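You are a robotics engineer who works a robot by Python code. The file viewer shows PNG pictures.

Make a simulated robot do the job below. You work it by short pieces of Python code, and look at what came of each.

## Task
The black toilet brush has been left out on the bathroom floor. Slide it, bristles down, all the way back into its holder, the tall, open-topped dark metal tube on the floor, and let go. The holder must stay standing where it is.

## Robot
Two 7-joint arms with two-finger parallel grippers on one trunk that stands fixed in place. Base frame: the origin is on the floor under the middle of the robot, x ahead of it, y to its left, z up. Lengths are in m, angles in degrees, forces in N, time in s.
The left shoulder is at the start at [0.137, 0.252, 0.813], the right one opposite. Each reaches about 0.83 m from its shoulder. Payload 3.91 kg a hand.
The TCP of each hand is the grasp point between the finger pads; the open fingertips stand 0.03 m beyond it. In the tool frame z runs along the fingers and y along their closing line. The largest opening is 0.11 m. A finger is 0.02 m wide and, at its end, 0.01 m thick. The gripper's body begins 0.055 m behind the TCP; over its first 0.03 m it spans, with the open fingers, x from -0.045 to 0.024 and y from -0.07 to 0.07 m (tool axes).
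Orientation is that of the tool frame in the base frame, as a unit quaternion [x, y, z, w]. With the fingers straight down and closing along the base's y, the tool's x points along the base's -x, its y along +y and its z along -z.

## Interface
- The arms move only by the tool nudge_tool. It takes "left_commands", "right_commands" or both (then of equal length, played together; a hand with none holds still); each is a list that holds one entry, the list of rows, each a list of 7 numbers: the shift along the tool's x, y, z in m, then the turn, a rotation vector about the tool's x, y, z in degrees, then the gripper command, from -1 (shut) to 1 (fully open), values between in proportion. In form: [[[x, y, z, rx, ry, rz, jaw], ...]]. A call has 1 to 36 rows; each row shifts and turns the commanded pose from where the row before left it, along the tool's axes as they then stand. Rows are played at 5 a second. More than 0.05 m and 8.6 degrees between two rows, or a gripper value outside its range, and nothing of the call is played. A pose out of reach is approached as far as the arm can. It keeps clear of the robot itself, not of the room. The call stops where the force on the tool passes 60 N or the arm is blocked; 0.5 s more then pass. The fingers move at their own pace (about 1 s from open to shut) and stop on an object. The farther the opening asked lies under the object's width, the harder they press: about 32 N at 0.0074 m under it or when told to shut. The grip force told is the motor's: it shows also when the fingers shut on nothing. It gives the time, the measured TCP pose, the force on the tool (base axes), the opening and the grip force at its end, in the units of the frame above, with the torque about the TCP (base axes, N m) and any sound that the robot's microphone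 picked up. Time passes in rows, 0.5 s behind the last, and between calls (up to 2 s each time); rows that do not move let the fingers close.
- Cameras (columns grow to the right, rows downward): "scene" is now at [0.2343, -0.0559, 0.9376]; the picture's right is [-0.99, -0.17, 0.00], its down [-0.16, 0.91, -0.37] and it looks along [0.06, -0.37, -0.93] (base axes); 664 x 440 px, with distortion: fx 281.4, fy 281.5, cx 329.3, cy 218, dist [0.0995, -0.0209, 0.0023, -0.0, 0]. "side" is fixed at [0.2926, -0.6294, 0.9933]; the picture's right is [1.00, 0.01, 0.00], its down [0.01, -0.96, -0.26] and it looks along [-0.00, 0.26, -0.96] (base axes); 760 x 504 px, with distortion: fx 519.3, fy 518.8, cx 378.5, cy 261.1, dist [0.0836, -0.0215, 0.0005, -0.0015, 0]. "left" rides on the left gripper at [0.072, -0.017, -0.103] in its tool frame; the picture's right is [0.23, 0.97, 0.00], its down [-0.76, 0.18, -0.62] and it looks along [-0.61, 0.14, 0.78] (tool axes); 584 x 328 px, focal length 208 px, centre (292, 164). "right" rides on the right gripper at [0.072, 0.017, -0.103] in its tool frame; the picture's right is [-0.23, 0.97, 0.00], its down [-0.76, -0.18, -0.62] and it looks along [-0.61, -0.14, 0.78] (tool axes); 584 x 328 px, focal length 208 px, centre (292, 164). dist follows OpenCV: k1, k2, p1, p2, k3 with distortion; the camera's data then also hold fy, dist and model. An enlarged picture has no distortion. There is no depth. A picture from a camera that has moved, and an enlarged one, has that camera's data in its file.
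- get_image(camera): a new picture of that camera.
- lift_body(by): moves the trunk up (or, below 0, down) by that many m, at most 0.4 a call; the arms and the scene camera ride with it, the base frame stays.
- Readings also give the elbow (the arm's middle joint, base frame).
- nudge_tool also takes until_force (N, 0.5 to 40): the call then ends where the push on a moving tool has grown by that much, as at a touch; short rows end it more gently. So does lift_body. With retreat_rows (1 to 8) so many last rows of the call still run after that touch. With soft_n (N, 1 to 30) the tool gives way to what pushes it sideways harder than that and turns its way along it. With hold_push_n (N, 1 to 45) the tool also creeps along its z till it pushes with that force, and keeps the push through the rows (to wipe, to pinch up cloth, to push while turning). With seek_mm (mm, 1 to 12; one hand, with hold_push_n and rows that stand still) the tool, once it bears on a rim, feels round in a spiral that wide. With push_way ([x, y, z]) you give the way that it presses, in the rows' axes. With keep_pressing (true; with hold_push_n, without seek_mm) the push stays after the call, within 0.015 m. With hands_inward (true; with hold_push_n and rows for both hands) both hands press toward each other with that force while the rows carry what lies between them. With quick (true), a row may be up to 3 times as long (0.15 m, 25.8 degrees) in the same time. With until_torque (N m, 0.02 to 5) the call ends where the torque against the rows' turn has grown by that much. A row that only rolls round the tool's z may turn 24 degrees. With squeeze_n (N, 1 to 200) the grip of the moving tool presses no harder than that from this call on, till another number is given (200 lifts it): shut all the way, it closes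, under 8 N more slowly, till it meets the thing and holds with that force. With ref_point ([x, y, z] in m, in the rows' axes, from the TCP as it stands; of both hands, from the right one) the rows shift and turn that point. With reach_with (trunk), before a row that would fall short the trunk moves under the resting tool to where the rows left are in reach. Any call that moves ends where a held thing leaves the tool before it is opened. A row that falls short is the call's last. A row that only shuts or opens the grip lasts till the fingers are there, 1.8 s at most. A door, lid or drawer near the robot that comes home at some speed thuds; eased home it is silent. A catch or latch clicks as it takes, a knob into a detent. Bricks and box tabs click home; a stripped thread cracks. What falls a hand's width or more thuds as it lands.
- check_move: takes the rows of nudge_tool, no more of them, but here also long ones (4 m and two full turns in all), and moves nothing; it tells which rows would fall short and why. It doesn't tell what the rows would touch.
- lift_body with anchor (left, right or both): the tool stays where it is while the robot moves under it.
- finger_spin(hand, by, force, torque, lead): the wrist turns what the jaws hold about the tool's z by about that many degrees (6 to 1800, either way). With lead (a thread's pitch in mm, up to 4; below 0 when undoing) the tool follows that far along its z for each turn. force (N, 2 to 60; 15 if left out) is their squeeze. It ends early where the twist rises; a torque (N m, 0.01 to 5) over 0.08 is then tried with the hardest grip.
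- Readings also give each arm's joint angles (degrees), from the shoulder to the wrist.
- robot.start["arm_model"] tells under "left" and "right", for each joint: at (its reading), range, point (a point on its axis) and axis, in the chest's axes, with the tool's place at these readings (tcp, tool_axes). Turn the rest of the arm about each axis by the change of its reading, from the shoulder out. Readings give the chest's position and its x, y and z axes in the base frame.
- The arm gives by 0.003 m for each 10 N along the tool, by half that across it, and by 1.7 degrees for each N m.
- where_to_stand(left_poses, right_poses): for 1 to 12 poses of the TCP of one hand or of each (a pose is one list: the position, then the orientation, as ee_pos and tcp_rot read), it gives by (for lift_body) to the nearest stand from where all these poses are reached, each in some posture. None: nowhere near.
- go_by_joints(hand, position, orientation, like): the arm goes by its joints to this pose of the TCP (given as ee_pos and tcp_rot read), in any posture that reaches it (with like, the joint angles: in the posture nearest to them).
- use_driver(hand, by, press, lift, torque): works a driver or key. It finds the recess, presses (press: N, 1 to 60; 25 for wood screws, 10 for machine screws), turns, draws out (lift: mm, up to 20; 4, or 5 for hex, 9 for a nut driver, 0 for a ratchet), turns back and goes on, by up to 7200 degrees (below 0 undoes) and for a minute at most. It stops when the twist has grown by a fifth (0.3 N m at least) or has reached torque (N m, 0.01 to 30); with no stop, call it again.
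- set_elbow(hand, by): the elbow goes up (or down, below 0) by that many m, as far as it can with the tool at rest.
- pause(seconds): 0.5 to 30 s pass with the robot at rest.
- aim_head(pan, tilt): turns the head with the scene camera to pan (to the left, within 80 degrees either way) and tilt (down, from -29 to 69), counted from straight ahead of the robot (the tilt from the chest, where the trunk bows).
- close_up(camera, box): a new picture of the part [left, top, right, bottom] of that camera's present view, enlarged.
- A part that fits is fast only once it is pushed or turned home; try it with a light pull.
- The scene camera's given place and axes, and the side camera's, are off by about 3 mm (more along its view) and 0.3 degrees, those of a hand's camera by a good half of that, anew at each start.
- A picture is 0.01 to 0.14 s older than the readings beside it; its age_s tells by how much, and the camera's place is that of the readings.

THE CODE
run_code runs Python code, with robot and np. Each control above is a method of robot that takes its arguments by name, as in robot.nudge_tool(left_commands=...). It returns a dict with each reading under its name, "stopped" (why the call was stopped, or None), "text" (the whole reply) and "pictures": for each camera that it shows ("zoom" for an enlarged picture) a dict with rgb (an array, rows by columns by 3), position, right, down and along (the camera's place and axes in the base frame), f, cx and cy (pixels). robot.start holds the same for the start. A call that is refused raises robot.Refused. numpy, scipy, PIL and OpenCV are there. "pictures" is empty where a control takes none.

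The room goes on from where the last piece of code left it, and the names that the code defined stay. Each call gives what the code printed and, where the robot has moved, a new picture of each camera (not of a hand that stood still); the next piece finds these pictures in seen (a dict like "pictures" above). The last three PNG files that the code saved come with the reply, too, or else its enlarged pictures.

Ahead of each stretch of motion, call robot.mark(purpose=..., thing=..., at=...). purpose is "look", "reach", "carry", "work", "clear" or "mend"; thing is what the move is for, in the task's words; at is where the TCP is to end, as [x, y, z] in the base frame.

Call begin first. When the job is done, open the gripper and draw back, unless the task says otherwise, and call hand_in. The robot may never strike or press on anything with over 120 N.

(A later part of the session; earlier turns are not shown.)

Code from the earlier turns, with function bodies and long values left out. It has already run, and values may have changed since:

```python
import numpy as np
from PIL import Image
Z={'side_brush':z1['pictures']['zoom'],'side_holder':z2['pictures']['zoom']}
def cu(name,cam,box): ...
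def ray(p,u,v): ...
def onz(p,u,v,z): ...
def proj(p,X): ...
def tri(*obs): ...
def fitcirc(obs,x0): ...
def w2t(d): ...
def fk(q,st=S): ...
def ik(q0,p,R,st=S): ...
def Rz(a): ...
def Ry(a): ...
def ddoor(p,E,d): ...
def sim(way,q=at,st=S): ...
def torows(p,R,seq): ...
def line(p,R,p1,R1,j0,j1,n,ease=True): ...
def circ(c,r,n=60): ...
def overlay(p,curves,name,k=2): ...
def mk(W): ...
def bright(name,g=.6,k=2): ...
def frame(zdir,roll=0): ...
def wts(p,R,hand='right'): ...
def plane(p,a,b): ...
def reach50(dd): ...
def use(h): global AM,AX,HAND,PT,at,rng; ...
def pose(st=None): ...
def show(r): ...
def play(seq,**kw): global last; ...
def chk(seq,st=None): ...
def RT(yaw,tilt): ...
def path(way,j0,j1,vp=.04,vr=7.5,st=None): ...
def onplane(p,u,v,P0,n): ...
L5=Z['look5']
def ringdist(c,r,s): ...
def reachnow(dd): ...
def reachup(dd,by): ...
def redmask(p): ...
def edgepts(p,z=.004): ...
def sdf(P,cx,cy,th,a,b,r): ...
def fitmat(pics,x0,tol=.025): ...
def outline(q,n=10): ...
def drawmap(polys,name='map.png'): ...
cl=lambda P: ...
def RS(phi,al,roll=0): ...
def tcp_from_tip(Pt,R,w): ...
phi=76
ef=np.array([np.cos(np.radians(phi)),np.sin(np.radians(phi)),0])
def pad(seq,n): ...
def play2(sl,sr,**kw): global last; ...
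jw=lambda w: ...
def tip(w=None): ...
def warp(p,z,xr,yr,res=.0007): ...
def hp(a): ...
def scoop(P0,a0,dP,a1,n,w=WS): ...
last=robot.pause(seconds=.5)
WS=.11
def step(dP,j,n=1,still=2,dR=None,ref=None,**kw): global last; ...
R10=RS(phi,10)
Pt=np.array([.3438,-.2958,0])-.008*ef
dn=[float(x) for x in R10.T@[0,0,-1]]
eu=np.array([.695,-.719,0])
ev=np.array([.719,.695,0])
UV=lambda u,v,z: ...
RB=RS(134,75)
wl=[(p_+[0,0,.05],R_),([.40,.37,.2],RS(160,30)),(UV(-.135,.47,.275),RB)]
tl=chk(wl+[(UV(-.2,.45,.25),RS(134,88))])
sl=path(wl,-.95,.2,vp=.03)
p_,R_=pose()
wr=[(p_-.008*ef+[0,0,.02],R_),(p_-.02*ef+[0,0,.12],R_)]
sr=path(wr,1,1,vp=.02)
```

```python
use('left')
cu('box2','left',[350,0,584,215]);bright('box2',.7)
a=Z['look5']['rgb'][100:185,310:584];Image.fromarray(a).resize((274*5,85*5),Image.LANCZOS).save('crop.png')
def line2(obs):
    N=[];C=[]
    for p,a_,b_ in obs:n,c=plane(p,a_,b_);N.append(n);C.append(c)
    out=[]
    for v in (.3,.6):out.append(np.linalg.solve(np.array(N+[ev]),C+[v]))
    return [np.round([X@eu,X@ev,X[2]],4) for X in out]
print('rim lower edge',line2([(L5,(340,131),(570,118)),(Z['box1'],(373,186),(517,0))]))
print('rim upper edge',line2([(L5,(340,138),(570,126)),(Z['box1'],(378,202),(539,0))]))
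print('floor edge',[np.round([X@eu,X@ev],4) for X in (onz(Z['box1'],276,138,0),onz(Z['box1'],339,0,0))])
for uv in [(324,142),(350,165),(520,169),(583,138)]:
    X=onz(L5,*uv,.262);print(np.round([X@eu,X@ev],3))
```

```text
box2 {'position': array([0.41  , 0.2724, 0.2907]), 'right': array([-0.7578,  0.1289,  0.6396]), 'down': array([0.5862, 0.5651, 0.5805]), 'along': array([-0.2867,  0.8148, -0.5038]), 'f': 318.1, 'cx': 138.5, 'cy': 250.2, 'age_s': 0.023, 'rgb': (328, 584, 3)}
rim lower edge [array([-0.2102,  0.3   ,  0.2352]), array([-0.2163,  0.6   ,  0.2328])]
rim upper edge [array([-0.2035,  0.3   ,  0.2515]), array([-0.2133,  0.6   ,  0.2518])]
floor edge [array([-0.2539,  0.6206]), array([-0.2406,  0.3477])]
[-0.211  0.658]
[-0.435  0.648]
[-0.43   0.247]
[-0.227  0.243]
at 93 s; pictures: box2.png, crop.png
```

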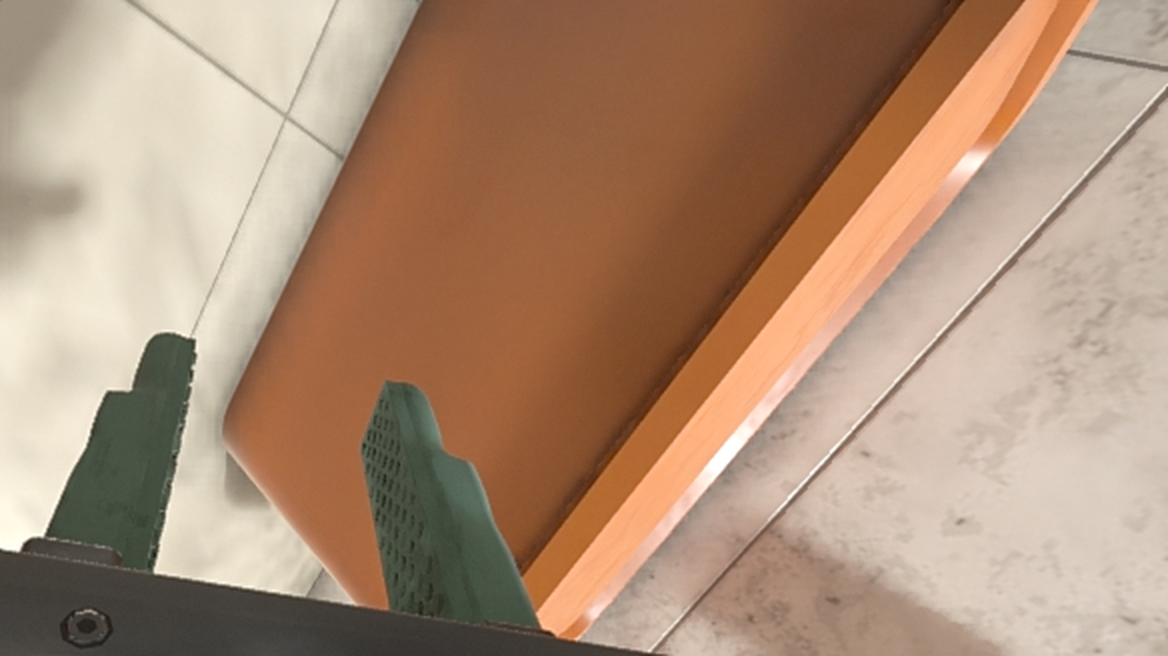

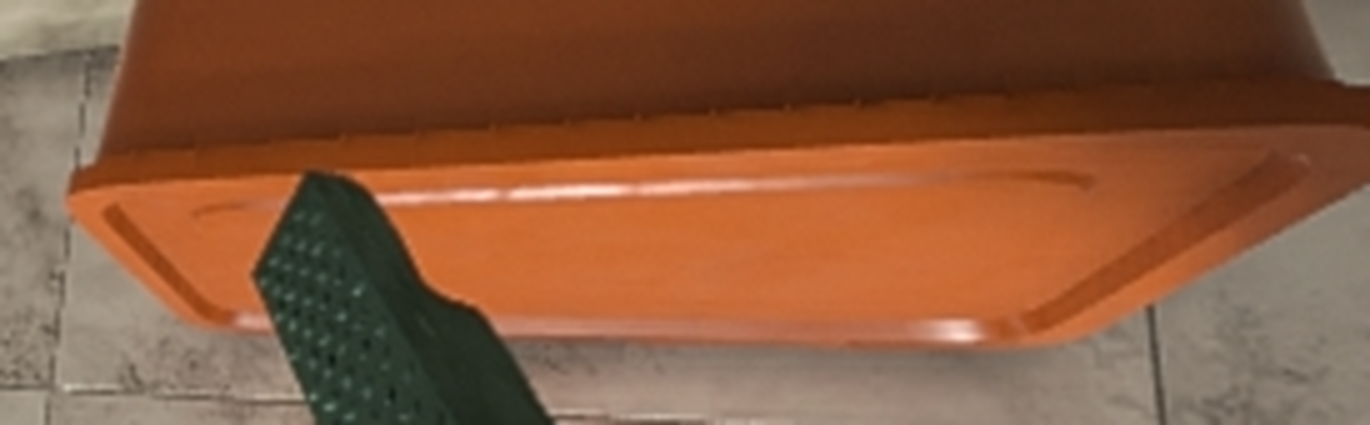

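```python
def chks(seq): return robot.check_move(**{HAND+'_commands':[torows(*pose(),seq)]})['text']
urim=lambda v:-.2102-(v-.3)*.02
for az,al,v in [(134,80,.45),(125,80,.45),(120,75,.47),(115,80,.45),(110,80,.45)]:
    R_=RS(az,al);z_=R_[:,2];Pg=UV(urim(v),v,.243)-.02*z_
    wl=[([.33,.40,.27],RS(az,60)),(Pg-.04*z_,R_),(Pg,R_)]
    print(az,al,v);sim(wl,q=np.array(last['left_joint angles']),st=last);print(chks(path(wl,0,0,vp=.02,vr=5))[:260])
```

```text
134 80 0.45
[0.33 0.4  0.27] [  41.   -7.   12.   95.  -60. -115.   19.] err 0.000 elb [0.146 0.217 0.41 ] dL 0.793 dR 0.827 wr dR 0.865
[0.216 0.424 0.253] [  29.   -5.   12.   90.  -69. -115.   27.] err 0.000 elb [0.074 0.228 0.418] dL 0.786 dR 0.860 wr dR 0.869
[0.189 0.452 0.246] [  26.   -3.   15.   90.  -66. -111.   29.] err 0.000 elb [0.057 0.241 0.423] dL 0.794 dR 0.878 wr dR 0.899
left hand would fall short: row 1, 2, 3, 4, 5, 6, 7, 8, 9, 10, 11 (row 1: the arm would meet the robot's body; short by 0.003 m and 1.0 degrees; another posture of the arm reaches the last pose; with reach_with the robot looks for a place from which the rows a
125 80 0.45
[0.33 0.4  0.27] [  37.   -2.    4.   98.  -56. -115.   19.] err 0.000 elb [0.12  0.244 0.41 ] dL 0.811 dR 0.860 wr dR 0.847
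[0.209 0.418 0.253] [  23.   -1.    3.   93.  -66. -115.   30.] err 0.000 elb [0.042 0.25  0.427] dL 0.801 dR 0.892 wr dR 0.846
[0.187 0.45  0.246] [  20.    2.    6.   93.  -63. -111.   31.] err 0.000 elb [0.028 0.265 0.433] dL 0.814 dR 0.911 wr dR 0.880
left hand would fall short: row 2 (row 2: the arm would meet the robot's body; short by 0.006 m and 3.0 degrees; another posture of the arm reaches the last pose; with reach_with the robot looks for a place from which the rows are in reach)
120 75 0.47
[0.33 0.4  0.27] [  34.    1.    0.  100.  -54. -114.   19.] err 0.000 elb [0.107 0.257 0.411] dL 0.821 dR 0.877 wr dR 0.839
[0.218 0.43  0.259] [  20.    4.   -0.   99.  -61. -113.   28.] err 0.000 elb [0.028 0.272 0.433] dL 0.821 dR 0.918 wr dR 0.853
[0.199 0.463 0.248] [  18.    6.    3.   97.  -57. -108.   30.] err 0.000 elb [0.017 0.288 0.439] dL 0.835 dR 0.936 wr dR 0.888
every row is in reach
115 80 0.45
[0.33 0.4  0.27] [  32.    3.   -3.  102.  -53. -112.   18.] err 0.000 elb [0.095 0.268 0.414] dL 0.829 dR 0.891 wr dR 0.831
[0.2   0.412 0.253] [  17.    4.   -6.   96.  -65. -114.   32.] err 0.000 elb [0.014 0.275 0.44 ] dL 0.821 dR 0.926 wr dR 0.828
[0.184 0.448 0.246] [  15.    7.   -3.   95.  -62. -110.   34.] err 0.000 elb [0.004 0.292 0.446] dL 0.837 dR 0.945 wr dR 0.865
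every row is in reach
110 80 0.45
[0.33 0.4  0.27] [  30.    5.   -5.  104.  -53. -110.   18.] err 0.000 elb [0.084 0.278 0.416] dL 0.836 dR 0.904 wr dR 0.826
[0.196 0.411 0.253] [  15.    6.   -9.   97.  -66. -112.   33.] err 0.000 elb [0.    0.283 0.447] dL 0.828 dR 0.938 wr dR 0.822
[0.182 0.448 0.246] [  13.    9.   -5.   96.  -62. -108.   35.] err 0.000 elb [-0.007  0.301  0.453] dL 0.845 dR 0.958 wr dR 0.861
every row is in reach
at 93 s; pictures: scene, side
```

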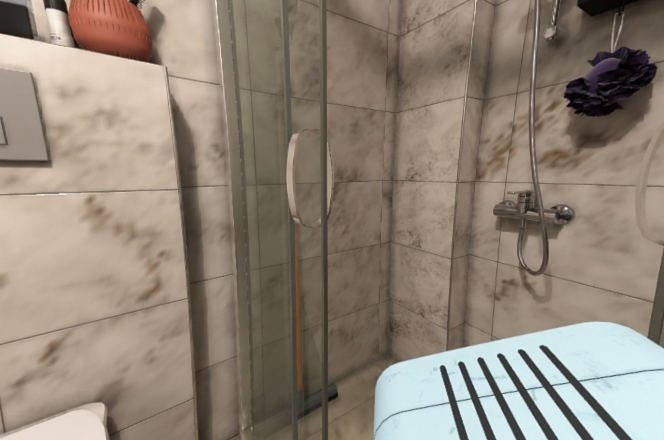

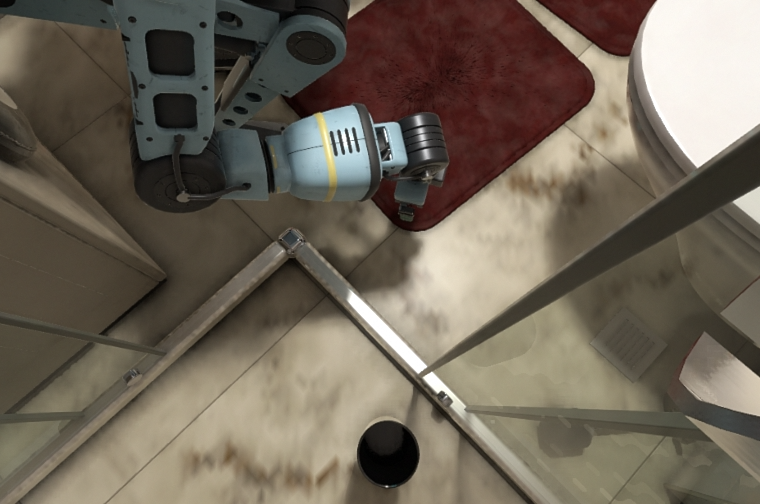

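```python
az,al,v=120,80,.46
RB=RS(az,al);zB=RB[:,2];Pg=UV(urim(v),v,.243)-.02*zB
wl=[([.33,.40,.27],RS(az,60)),(Pg-.04*zB,RB)]
seq=path(wl,-.22,jw(.05),vp=.02,vr=5);t=chks(seq+[(Pg,RB,0)]);print(t)
if t.startswith('every'):
    robot.mark(purpose='mend',thing='box lid, as an aid to reach the brush',at=Pg.tolist())
    r=play(seq);cu('box3','left',[180,40,420,210]);bright('box3',.7)
```

```text
every row is in reach
stopped None
time 97.0
left_ee_pos [0.2141, 0.423, 0.2541]
left_tcp_rot [-0.196, 0.741, 0.621, -0.166]
left_contact_force [0.0, 0.7, 0.6]
left_ft_torque [0.02, 0.01, 0.01]
left_grip_width 0.0485
left_finger_force 0.1
left_joint angles [21.5, -5.9, 7.5, 94.3, -74.2, -105.3, 26.6]
left_elbow [0.0351, 0.2236, 0.4291]
chest position [0.1406, -0.0001, 0.7564]
trunk travel left (down, up) [0.001, 0.515]
["left joints allow a turn about the tool's z of: [200.0, -10.0]"]
box3 {'position': array([0.2014, 0.2969, 0.2557]), 'right': array([-0.28  ,  0.0357,  0.9593]), 'down': array([ 0.9508, -0.1279,  0.2823]), 'along': array([0.1328, 0.9912, 0.0018]), 'f': 402.3, 'cx': 276.6, 'cy': 239.2, 'age_s': 0.044, 'rgb': (328, 584, 3)}
at 97 s; pictures: scene, left, side, box3.png
```

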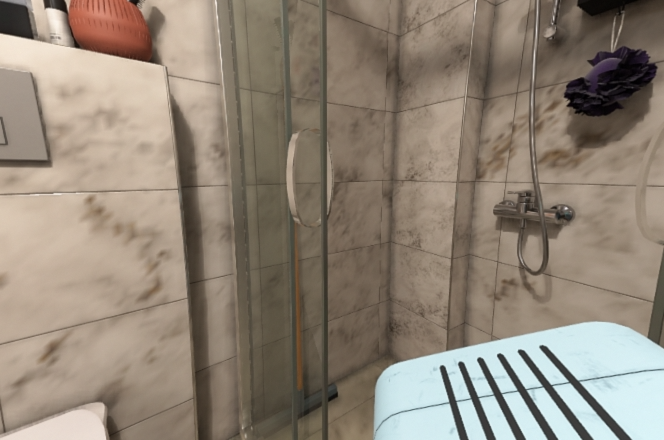

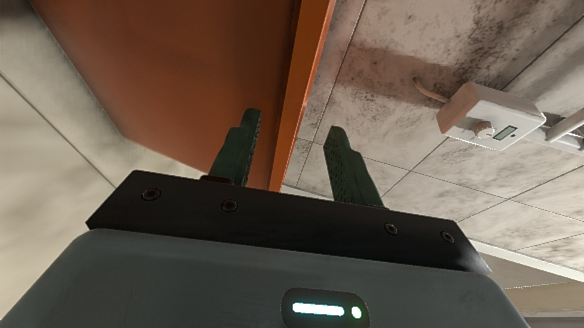

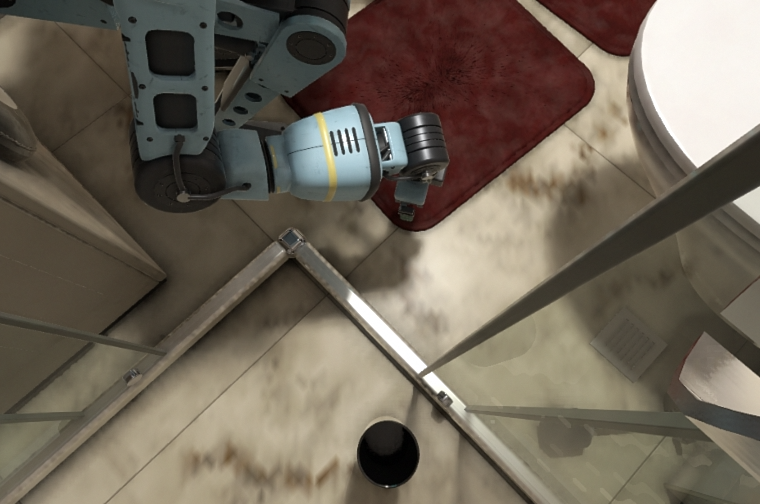

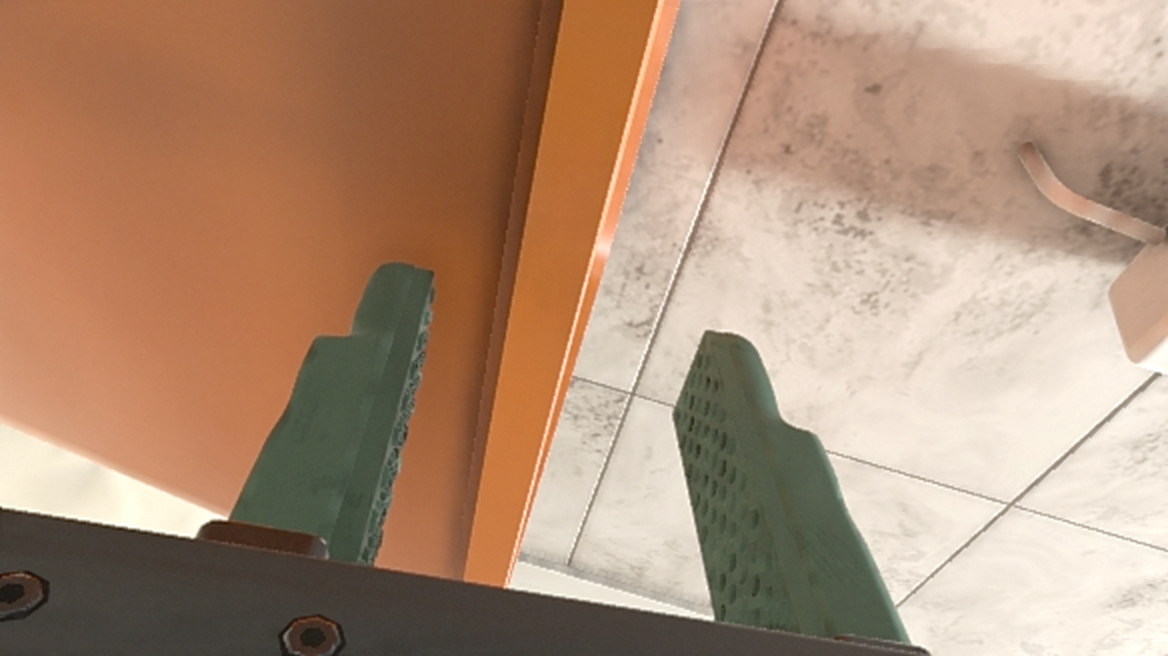

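```python
b2,b3=Z['box2'],Z['box3']
print('lip bottom',line2([(b3,(272,0),(231,290)),(b2,(474,0),(260,283))]))
print('skirt bottom',line2([(b3,(281,0),(233,290)),(b2,(482,0),(261,286))]),line2([(b3,(281,0),(233,290)),(L5,(340,131),(570,118))]))
print('skirt top',line2([(b3,(329,0),(252,293)),(b2,(513,0),(268,305))]),line2([(b3,(329,0),(252,293)),(L5,(340,138),(570,126))]))
p_,R_=pose();t_=tip();print('lower tip',t_@eu,t_@ev,t_[2]);t_=t_+.0485*R_[:,1];print('upper tip',t_@eu,t_@ev,t_[2])
X=onplane(seen['left'],490,125,UV(-.44,0,0),eu);print('thermostat',X@eu,X@ev,X[2])
```

```text
lip bottom [array([-0.212 ,  0.3   ,  0.2308]), array([-0.0371,  0.6   ,  0.2664])]
skirt bottom [array([-0.222 ,  0.3   ,  0.2331]), array([-0.1244,  0.6   ,  0.2504])] [array([-0.2115,  0.3   ,  0.2347]), array([-0.2024,  0.6   ,  0.2388])]
skirt top [array([-0.202 ,  0.3   ,  0.2509]), array([-0.1976,  0.6   ,  0.251 ])] [array([-0.2054,  0.3   ,  0.2508]), array([-0.2171,  0.6   ,  0.2503])]
lower tip -0.17989199122309116 0.4540915629179349 0.22499539409649702
upper tip -0.18804856628000166 0.4562934577029541 0.2727538587220469
thermostat -0.4399938399999999 0.5420759689076037 0.5805091796980102
at 97 s; pictures: none, as the robot has not moved
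```

```python
for nm,uv in [('lip bottom',(253,130)),('skirt bottom',(259,130)),('skirt top',(295,130))]:
    print(nm,[np.round(onplane(b3,*uv,UV(u_,0,0),eu)[2],4) for u_ in (-.205,-.21,-.215)])
j5=jw(.05);p_,R_=pose();p1=p_-.018*eu+[0,0,.008]
r=play(line(p_,R_,p1,R_,j5,j5,3,False)+line(p1,R_,p1-.02*eu,R_,j5,j5,12,False),until_force=2.5)
def tuv():t_=tip();print('lower tip uvz',np.round([t_@eu,t_@ev,t_[2]],4))
tuv();cu('box4','left',[220,70,350,160]);bright('box4',.7)
```

```text
lip bottom [np.float64(0.2345), np.float64(0.2337), np.float64(0.2328)]
skirt bottom [np.float64(0.2369), np.float64(0.2361), np.float64(0.2354)]
skirt top [np.float64(0.2508), np.float64(0.2506), np.float64(0.2505)]
stopped stopped in row 15 (left hand): the force on the tool changed by as much as was asked; the commanded pose now lies on the row's line, as far along as the tool got
time 100.8
left_ee_pos [0.1894, 0.447, 0.2607]
left_tcp_rot [-0.197, 0.741, 0.62, -0.166]
left_contact_force [-0.5, -0.8, 0.1]
left_ft_torque [0.0, 0.02, -0.01]
left_grip_width 0.0485
left_finger_force 0.1
left_joint angles [17.9, -5.4, 10.9, 97.6, -73.0, -101.8, 25.7]
left_elbow [0.0177, 0.2285, 0.4374]
chest position [0.1406, -0.0001, 0.7567]
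trunk travel left (down, up) [0.0, 0.515]
["left joints allow a turn about the tool's z of: [200.0, 0.0]", "stopped in row 15 (left hand): the force on the tool changed by as much as was asked; the commanded pose now lies on the row's line, as far along as the tool got"]
lower tip uvz [-0.2143  0.453   0.2315]
box4 {'position': array([0.177 , 0.3221, 0.2619]), 'right': array([-0.2815,  0.0348,  0.9589]), 'down': array([ 0.9506, -0.1268,  0.2836]), 'along': array([0.1315, 0.9914, 0.0026]), 'f': 760.0, 'cx': 317.5, 'cy': 342.6, 'age_s': 0.049, 'rgb': (328, 584, 3)}
at 101 s; pictures: scene, left, side, box4.png
```

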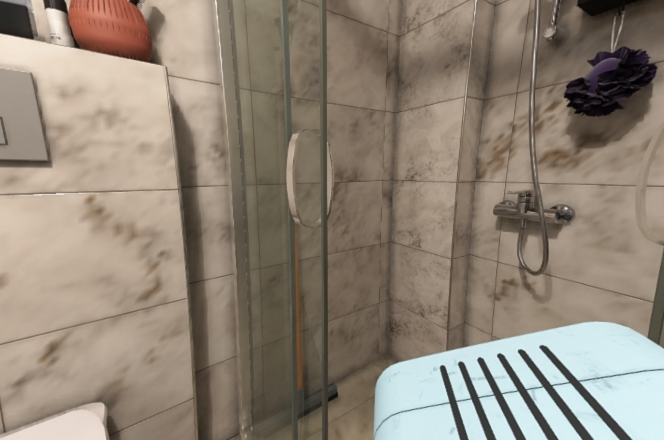

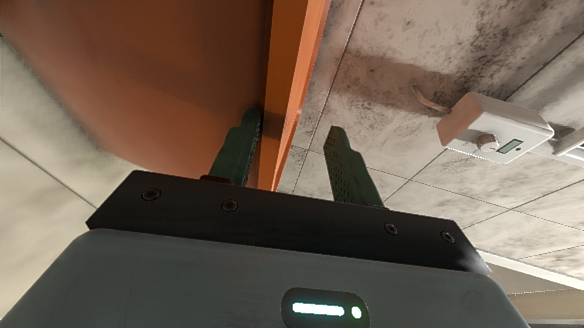

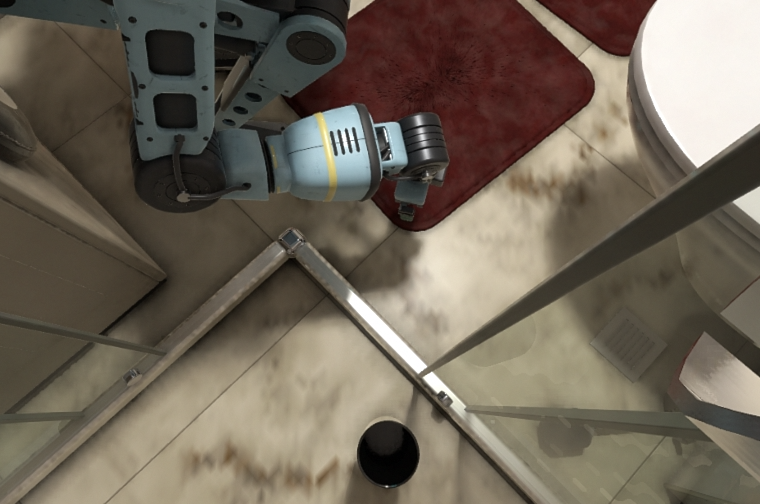

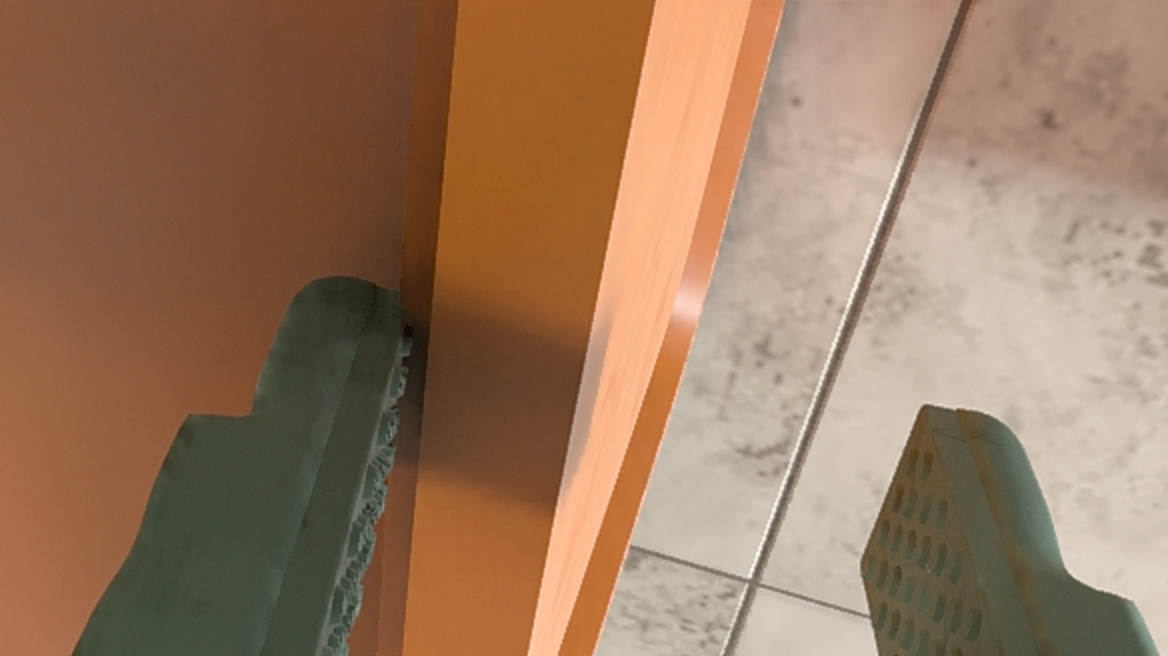

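```python
Z['box_before']=seen['left']
F=step([0,0,.016],j5,8,0,until_force=7);tuv()
cu('box5','left',[220,70,350,160]);bright('box5',.7)
```

```text
None tip [0.1762 0.4696 0.2476] F [ 0.4  0.6 -1.1] push -0.7 tq [-0.05, -0.06, -0.04] left [0.4, 0.6, -1.1] [0.1888, 0.4477, 0.2769] []
lower tip uvz [-0.2152  0.453   0.2476]
box5 {'position': array([0.1774, 0.3199, 0.2769]), 'right': array([-0.2812,  0.0364,  0.9589]), 'down': array([ 0.9505, -0.1272,  0.2836]), 'along': array([0.1323, 0.9912, 0.0011]), 'f': 760.0, 'cx': 317.5, 'cy': 342.6, 'age_s': 0.026, 'rgb': (328, 584, 3)}
at 103 s; pictures: scene, left, side, box5.png
```

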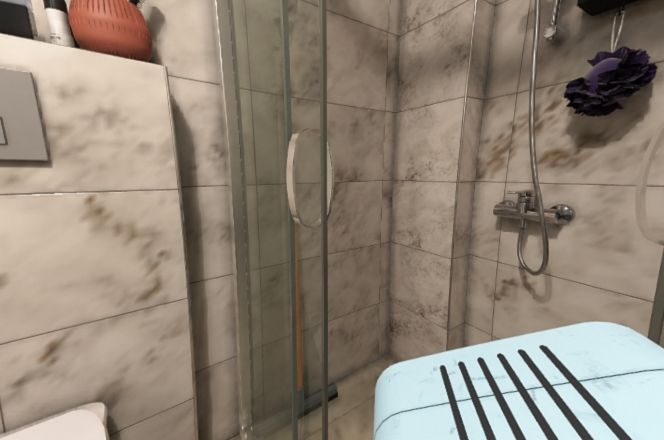

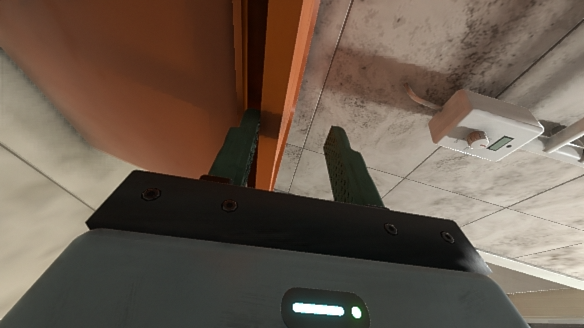

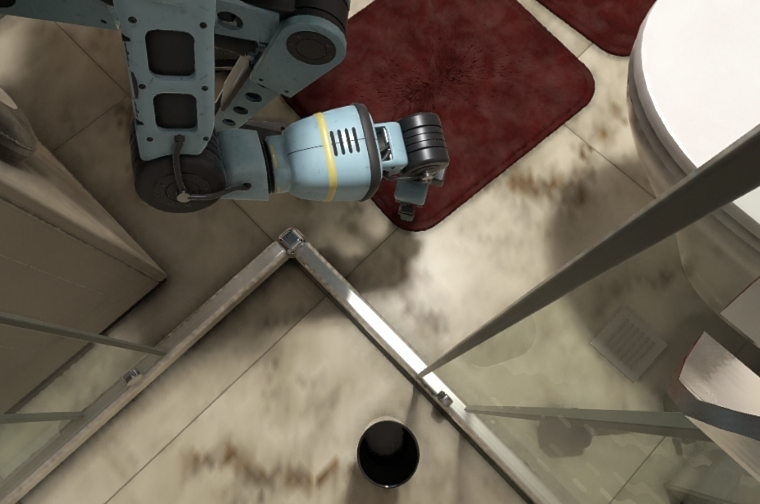

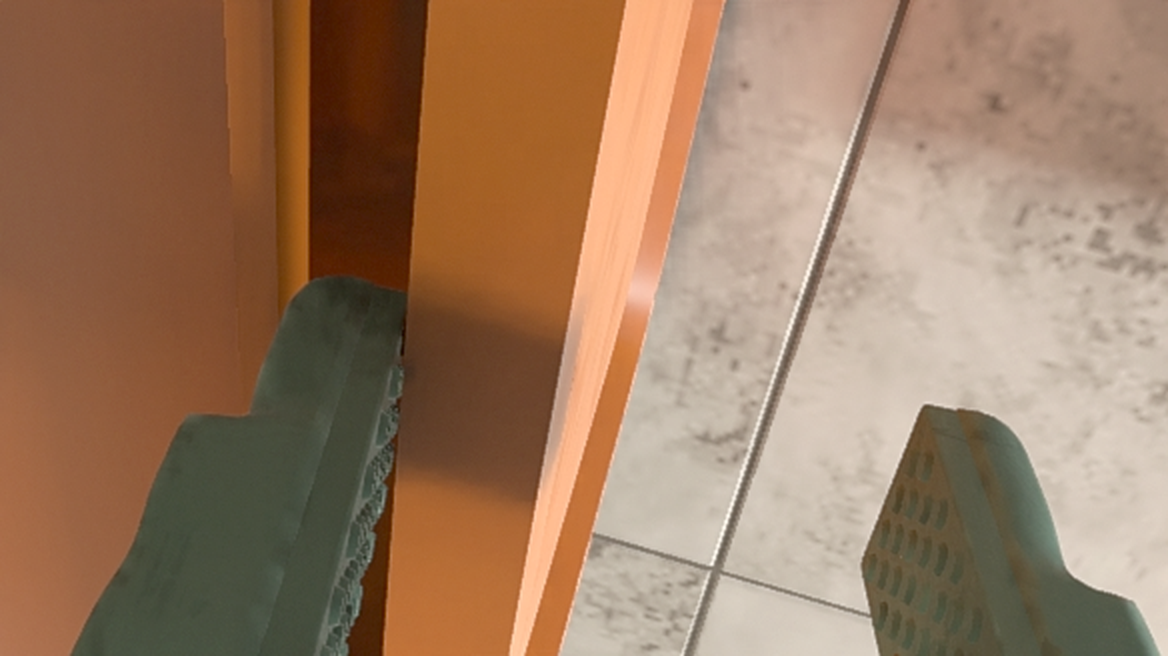

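```python
F=step([0,0,.014]-.002*eu,j5,3,0);tuv()
F=step(-.03*eu,j5,8,0,until_force=5);tuv()
cu('box6','left',[170,0,430,200]);bright('box6',.7)
```

```text
None tip [0.1752 0.471  0.2626] F [ 0.7  0.3 -1.1] push -0.5 tq [0.0, 0.0, 0.0] left [0.7, 0.3, -1.1] [0.1878, 0.4491, 0.2919] []
lower tip uvz [-0.2169  0.4533  0.2626]
None tip [0.1552 0.4929 0.2616] F [ 1.1 -0.3 -1.6] push 0.0 tq [0.01, -0.01, 0.02] left [1.1, -0.3, -1.6] [0.1677, 0.471, 0.2909] []
lower tip uvz [-0.2466  0.4541  0.2616]
box6 {'position': array([0.1557, 0.3442, 0.2932]), 'right': array([-0.2823,  0.0367,  0.9587]), 'down': array([ 0.9504, -0.1253,  0.2847]), 'along': array([1.305e-01, 9.914e-01, 5.000e-04]), 'f': 342.0, 'cx': 278.9, 'cy': 269.0, 'age_s': 0.039, 'rgb': (328, 584, 3)}
at 106 s; pictures: scene, left, side, box6.png
```

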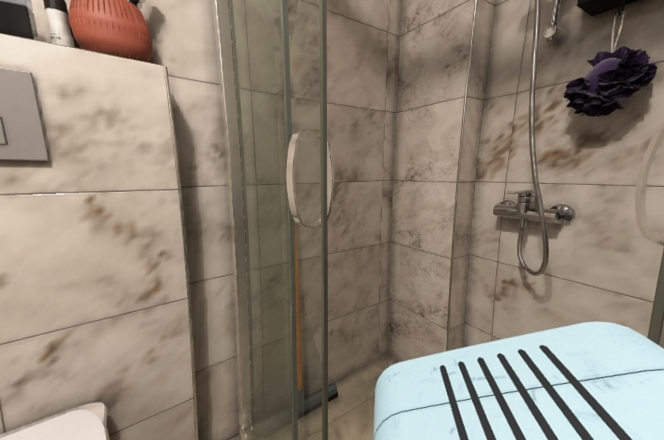

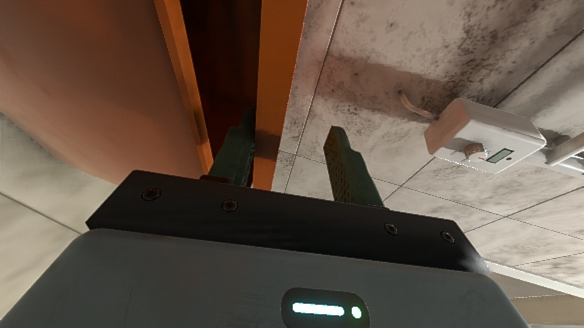

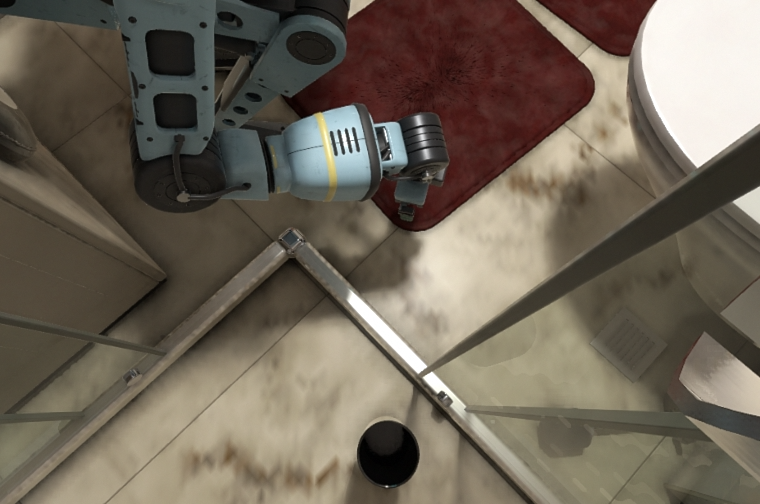

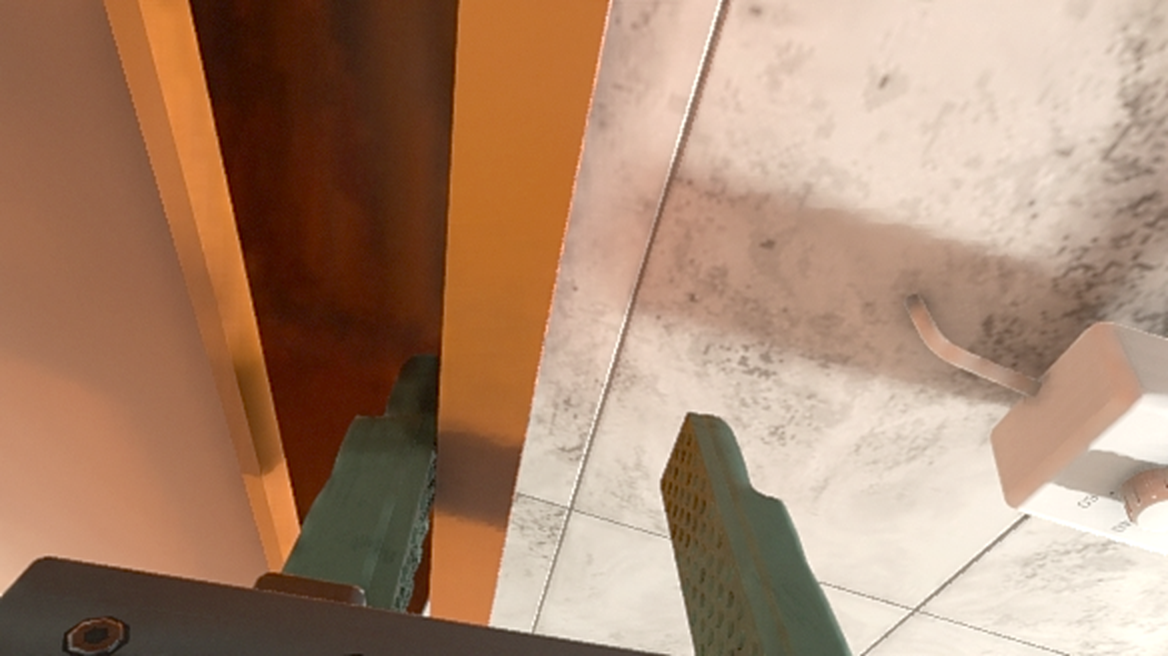

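```python
def intool(p,u,v,x=.01):
    p_,R_=pose();X=onplane(p,u,v,p_+x*R_[:,0],R_[:,0]);return np.round(R_.T@(X-p_),4)
print('tip',intool(Z['box6'],218,178),'edge crossing',intool(Z['box6'],218,225))
def faceu(p,b,t):
    for u_ in np.arange(-.205,-.27,-.005):
        A=onplane(p,*b,UV(u_,0,0),eu);Bq=onplane(p,*t,UV(u_-.0015,0,0),eu);print(round(u_,3),round(A[2],4),round(Bq[2]-A[2],4),end=' | ')
    print()
faceu(Z['box6'],(224,100),(285,115))
F=step(-.03*eu+[0,0,.002],j5,8,0,until_force=5);tuv()
cu('box7','left',[170,0,430,200]);bright('box7',.7)
```

```text
tip [ 0.01   -0.0275  0.0328] edge crossing [ 0.01   -0.0225 -0.003 ]
-0.205 0.273 0.0125 | -0.21 0.2715 0.0134 | -0.215 0.2699 0.0144 | -0.22 0.2684 0.0154 | -0.225 0.2669 0.0163 | -0.23 0.2653 0.0173 | -0.235 0.2638 0.0183 | -0.24 0.2623 0.0192 | -0.245 0.2607 0.0202 | -0.25 0.2592 0.0211 | -0.255 0.2576 0.0221 | -0.26 0.2561 0.0231 | -0.265 0.2546 0.024 | -0.27 0.253 0.025 | 
None tip [0.1329 0.513  0.2634] F [ 0.9 -0.9 -1.6] push 0.7 tq [0.03, 0.02, 0.02] left [0.9, -0.9, -1.6] [0.1455, 0.4911, 0.2927] []
lower tip uvz [-0.2765  0.4521  0.2634]
box7 {'position': array([0.1333, 0.3652, 0.2951]), 'right': array([-0.281 ,  0.034 ,  0.9591]), 'down': array([ 0.9507, -0.127 ,  0.2831]), 'along': array([0.1314, 0.9913, 0.0034]), 'f': 342.0, 'cx': 278.9, 'cy': 269.0, 'age_s': 0.032, 'rgb': (328, 584, 3)}
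at 108 s; pictures: scene, left, side, box7.png
```

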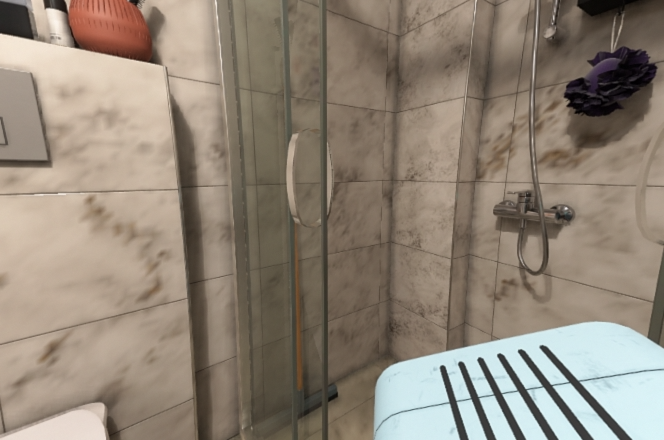

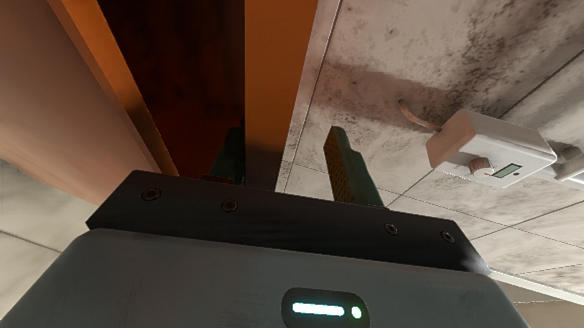

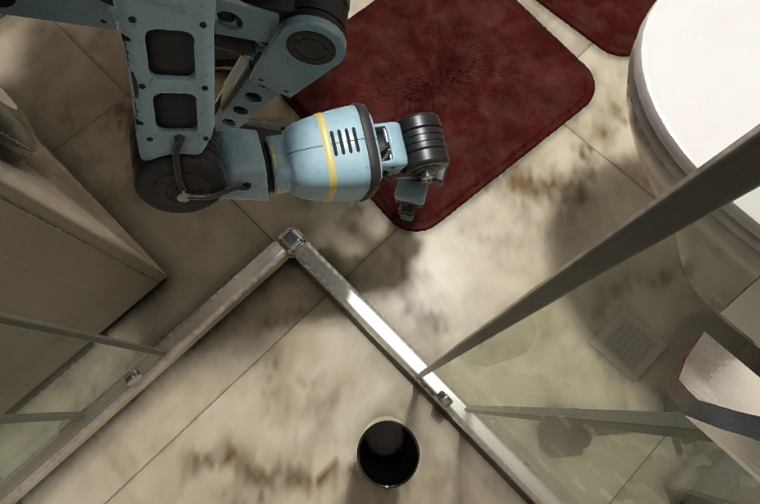

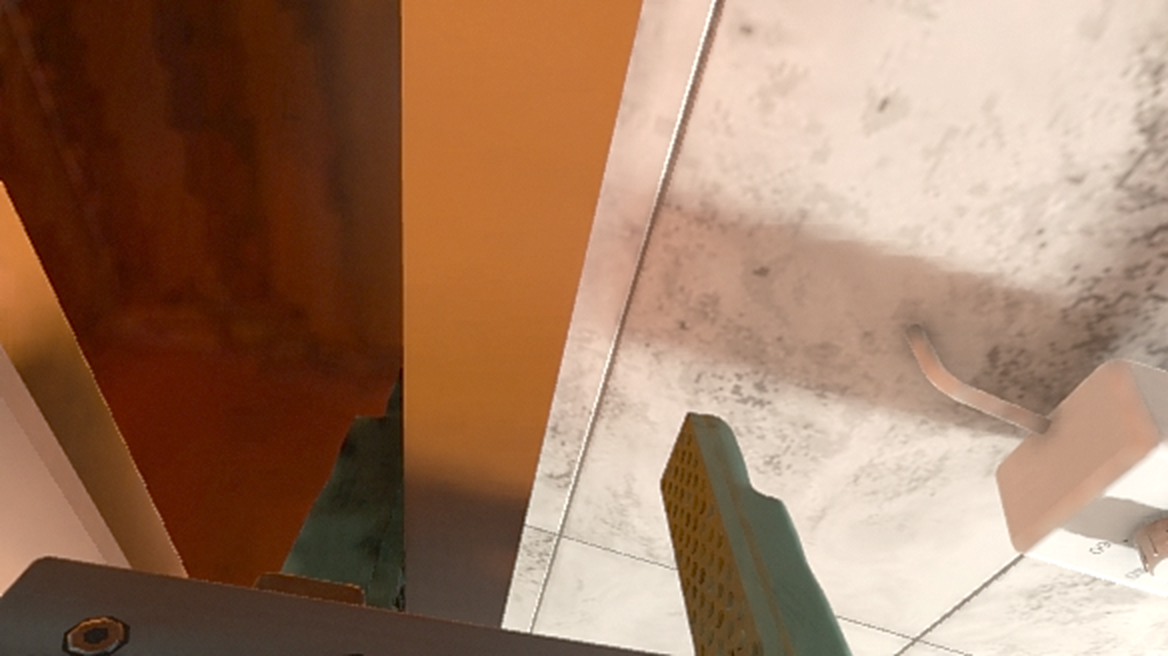

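```python
faceu(Z['box7'],(201,100),(298,100))
F=step([0,0,-.008],jw(.03),2,0,dR=-2.2*eu*0)
F=step([0,0,0],-1,1,3);print(last['left_grip_width'],last['left_finger_force']);lid_grip=last;Z['lid_grip']=robot.get_image(camera='left')['pictures']['left']
F=step([0,0,.03],-1,8,0,until_force=8);show(last)
```

```text
-0.205 0.2819 0.0102 | -0.21 0.28 0.0117 | -0.215 0.2781 0.0131 | -0.22 0.2763 0.0146 | -0.225 0.2744 0.0161 | -0.23 0.2725 0.0175 | -0.235 0.2706 0.019 | -0.24 0.2687 0.0205 | -0.245 0.2668 0.0219 | -0.25 0.265 0.0234 | -0.255 0.2631 0.0249 | -0.26 0.2612 0.0263 | -0.265 0.2593 0.0278 | -0.27 0.2574 0.0293 | 
None tip [0.1334 0.5152 0.2647] F [-0.5 -0.8 -0.3] push 0.9 tq [0.04, 0.02, -0.01] left [-0.5, -0.8, -0.3] [0.1468, 0.4918, 0.2845] []
None tip [0.132  0.5168 0.2752] F [ 2.3  0.6 -0.3] push -1.1 tq [0.44, -0.24, 0.08] left [2.3, 0.6, -0.3] [0.1462, 0.4919, 0.2854] []
0.0107 31.9
None tip [0.1327 0.5184 0.3051] F [ 1.2 -2.  -1.7] push 1.7 tq [-0.29, -0.3, 0.19] left [1.2, -2.0, -1.7] [0.147, 0.4937, 0.3158] []
stopped None
time 111.8
left_ee_pos [0.147, 0.4937, 0.3158]
left_tcp_rot [-0.2, 0.743, 0.617, -0.165]
left_contact_force [1.2, -2.0, -1.7]
left_ft_torque [-0.29, -0.3, 0.19]
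left_grip_width 0.0106
left_finger_force 32.1
left_joint angles [8.9, -4.6, 17.6, 112.0, -68.7, -97.6, 18.2]
left_elbow [-0.0324, 0.2348, 0.4621]
chest position [0.1406, 0.0, 0.7567]
trunk travel left (down, up) [0.0, 0.515]
["left joints allow a turn about the tool's z of: [200.0, -10.0]"]
at 112 s; pictures: scene, left, side
```

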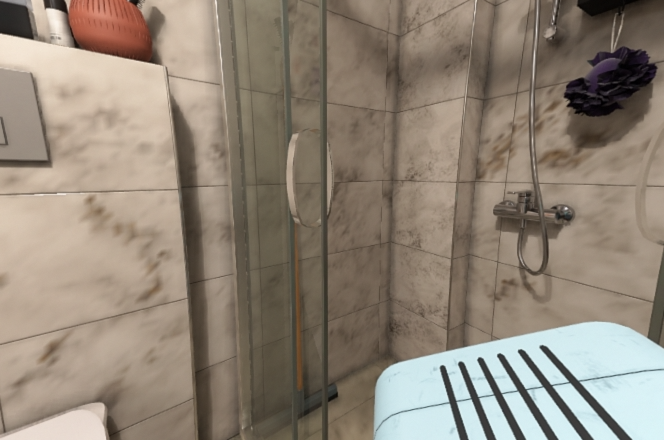

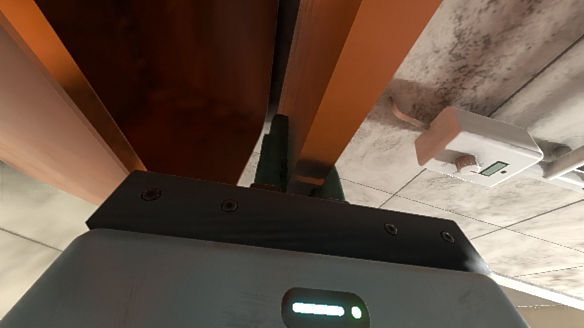

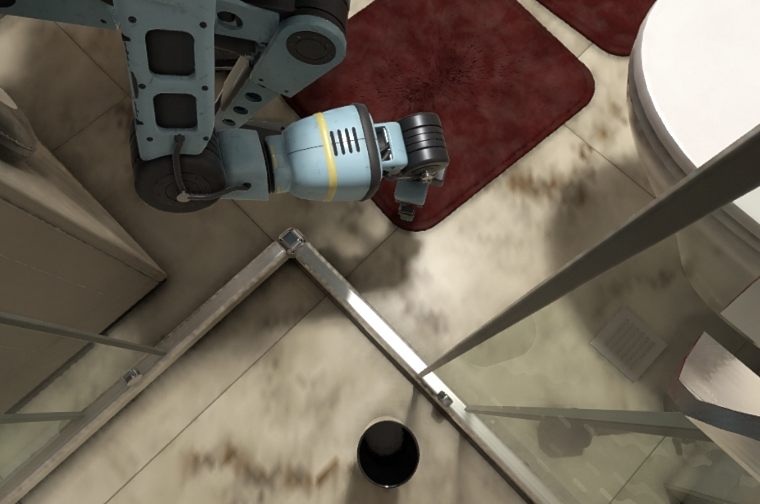

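```python
last=robot.pause(seconds=1);show(last)
cu('box8','left',[170,0,430,200]);bright('box8',.5);bright('lid_grip',.5)
```

```text
stopped None
time 112.8
left_ee_pos [0.147, 0.4936, 0.3158]
left_tcp_rot [-0.2, 0.743, 0.617, -0.165]
left_contact_force [1.6, -1.5, -2.9]
left_ft_torque [-0.31, -0.31, 0.09]
left_grip_width 0.0106
left_finger_force 31.7
left_joint angles [8.9, -4.6, 17.6, 111.9, -68.7, -97.6, 18.3]
left_elbow [-0.0324, 0.2348, 0.4621]
chest position [0.1406, 0.0, 0.7567]
trunk travel left (down, up) [0.0, 0.515]
[]
box8 {'position': array([0.1353, 0.3649, 0.3182]), 'right': array([-0.2878,  0.0418,  0.9568]), 'down': array([ 0.9492, -0.1202,  0.2907]), 'along': array([ 0.1271,  0.9918, -0.0051]), 'f': 342.0, 'cx': 278.9, 'cy': 269.0, 'age_s': 0.049, 'rgb': (328, 584, 3)}
at 113 s; pictures: scene, side, box8.png, lid_grip.png
```

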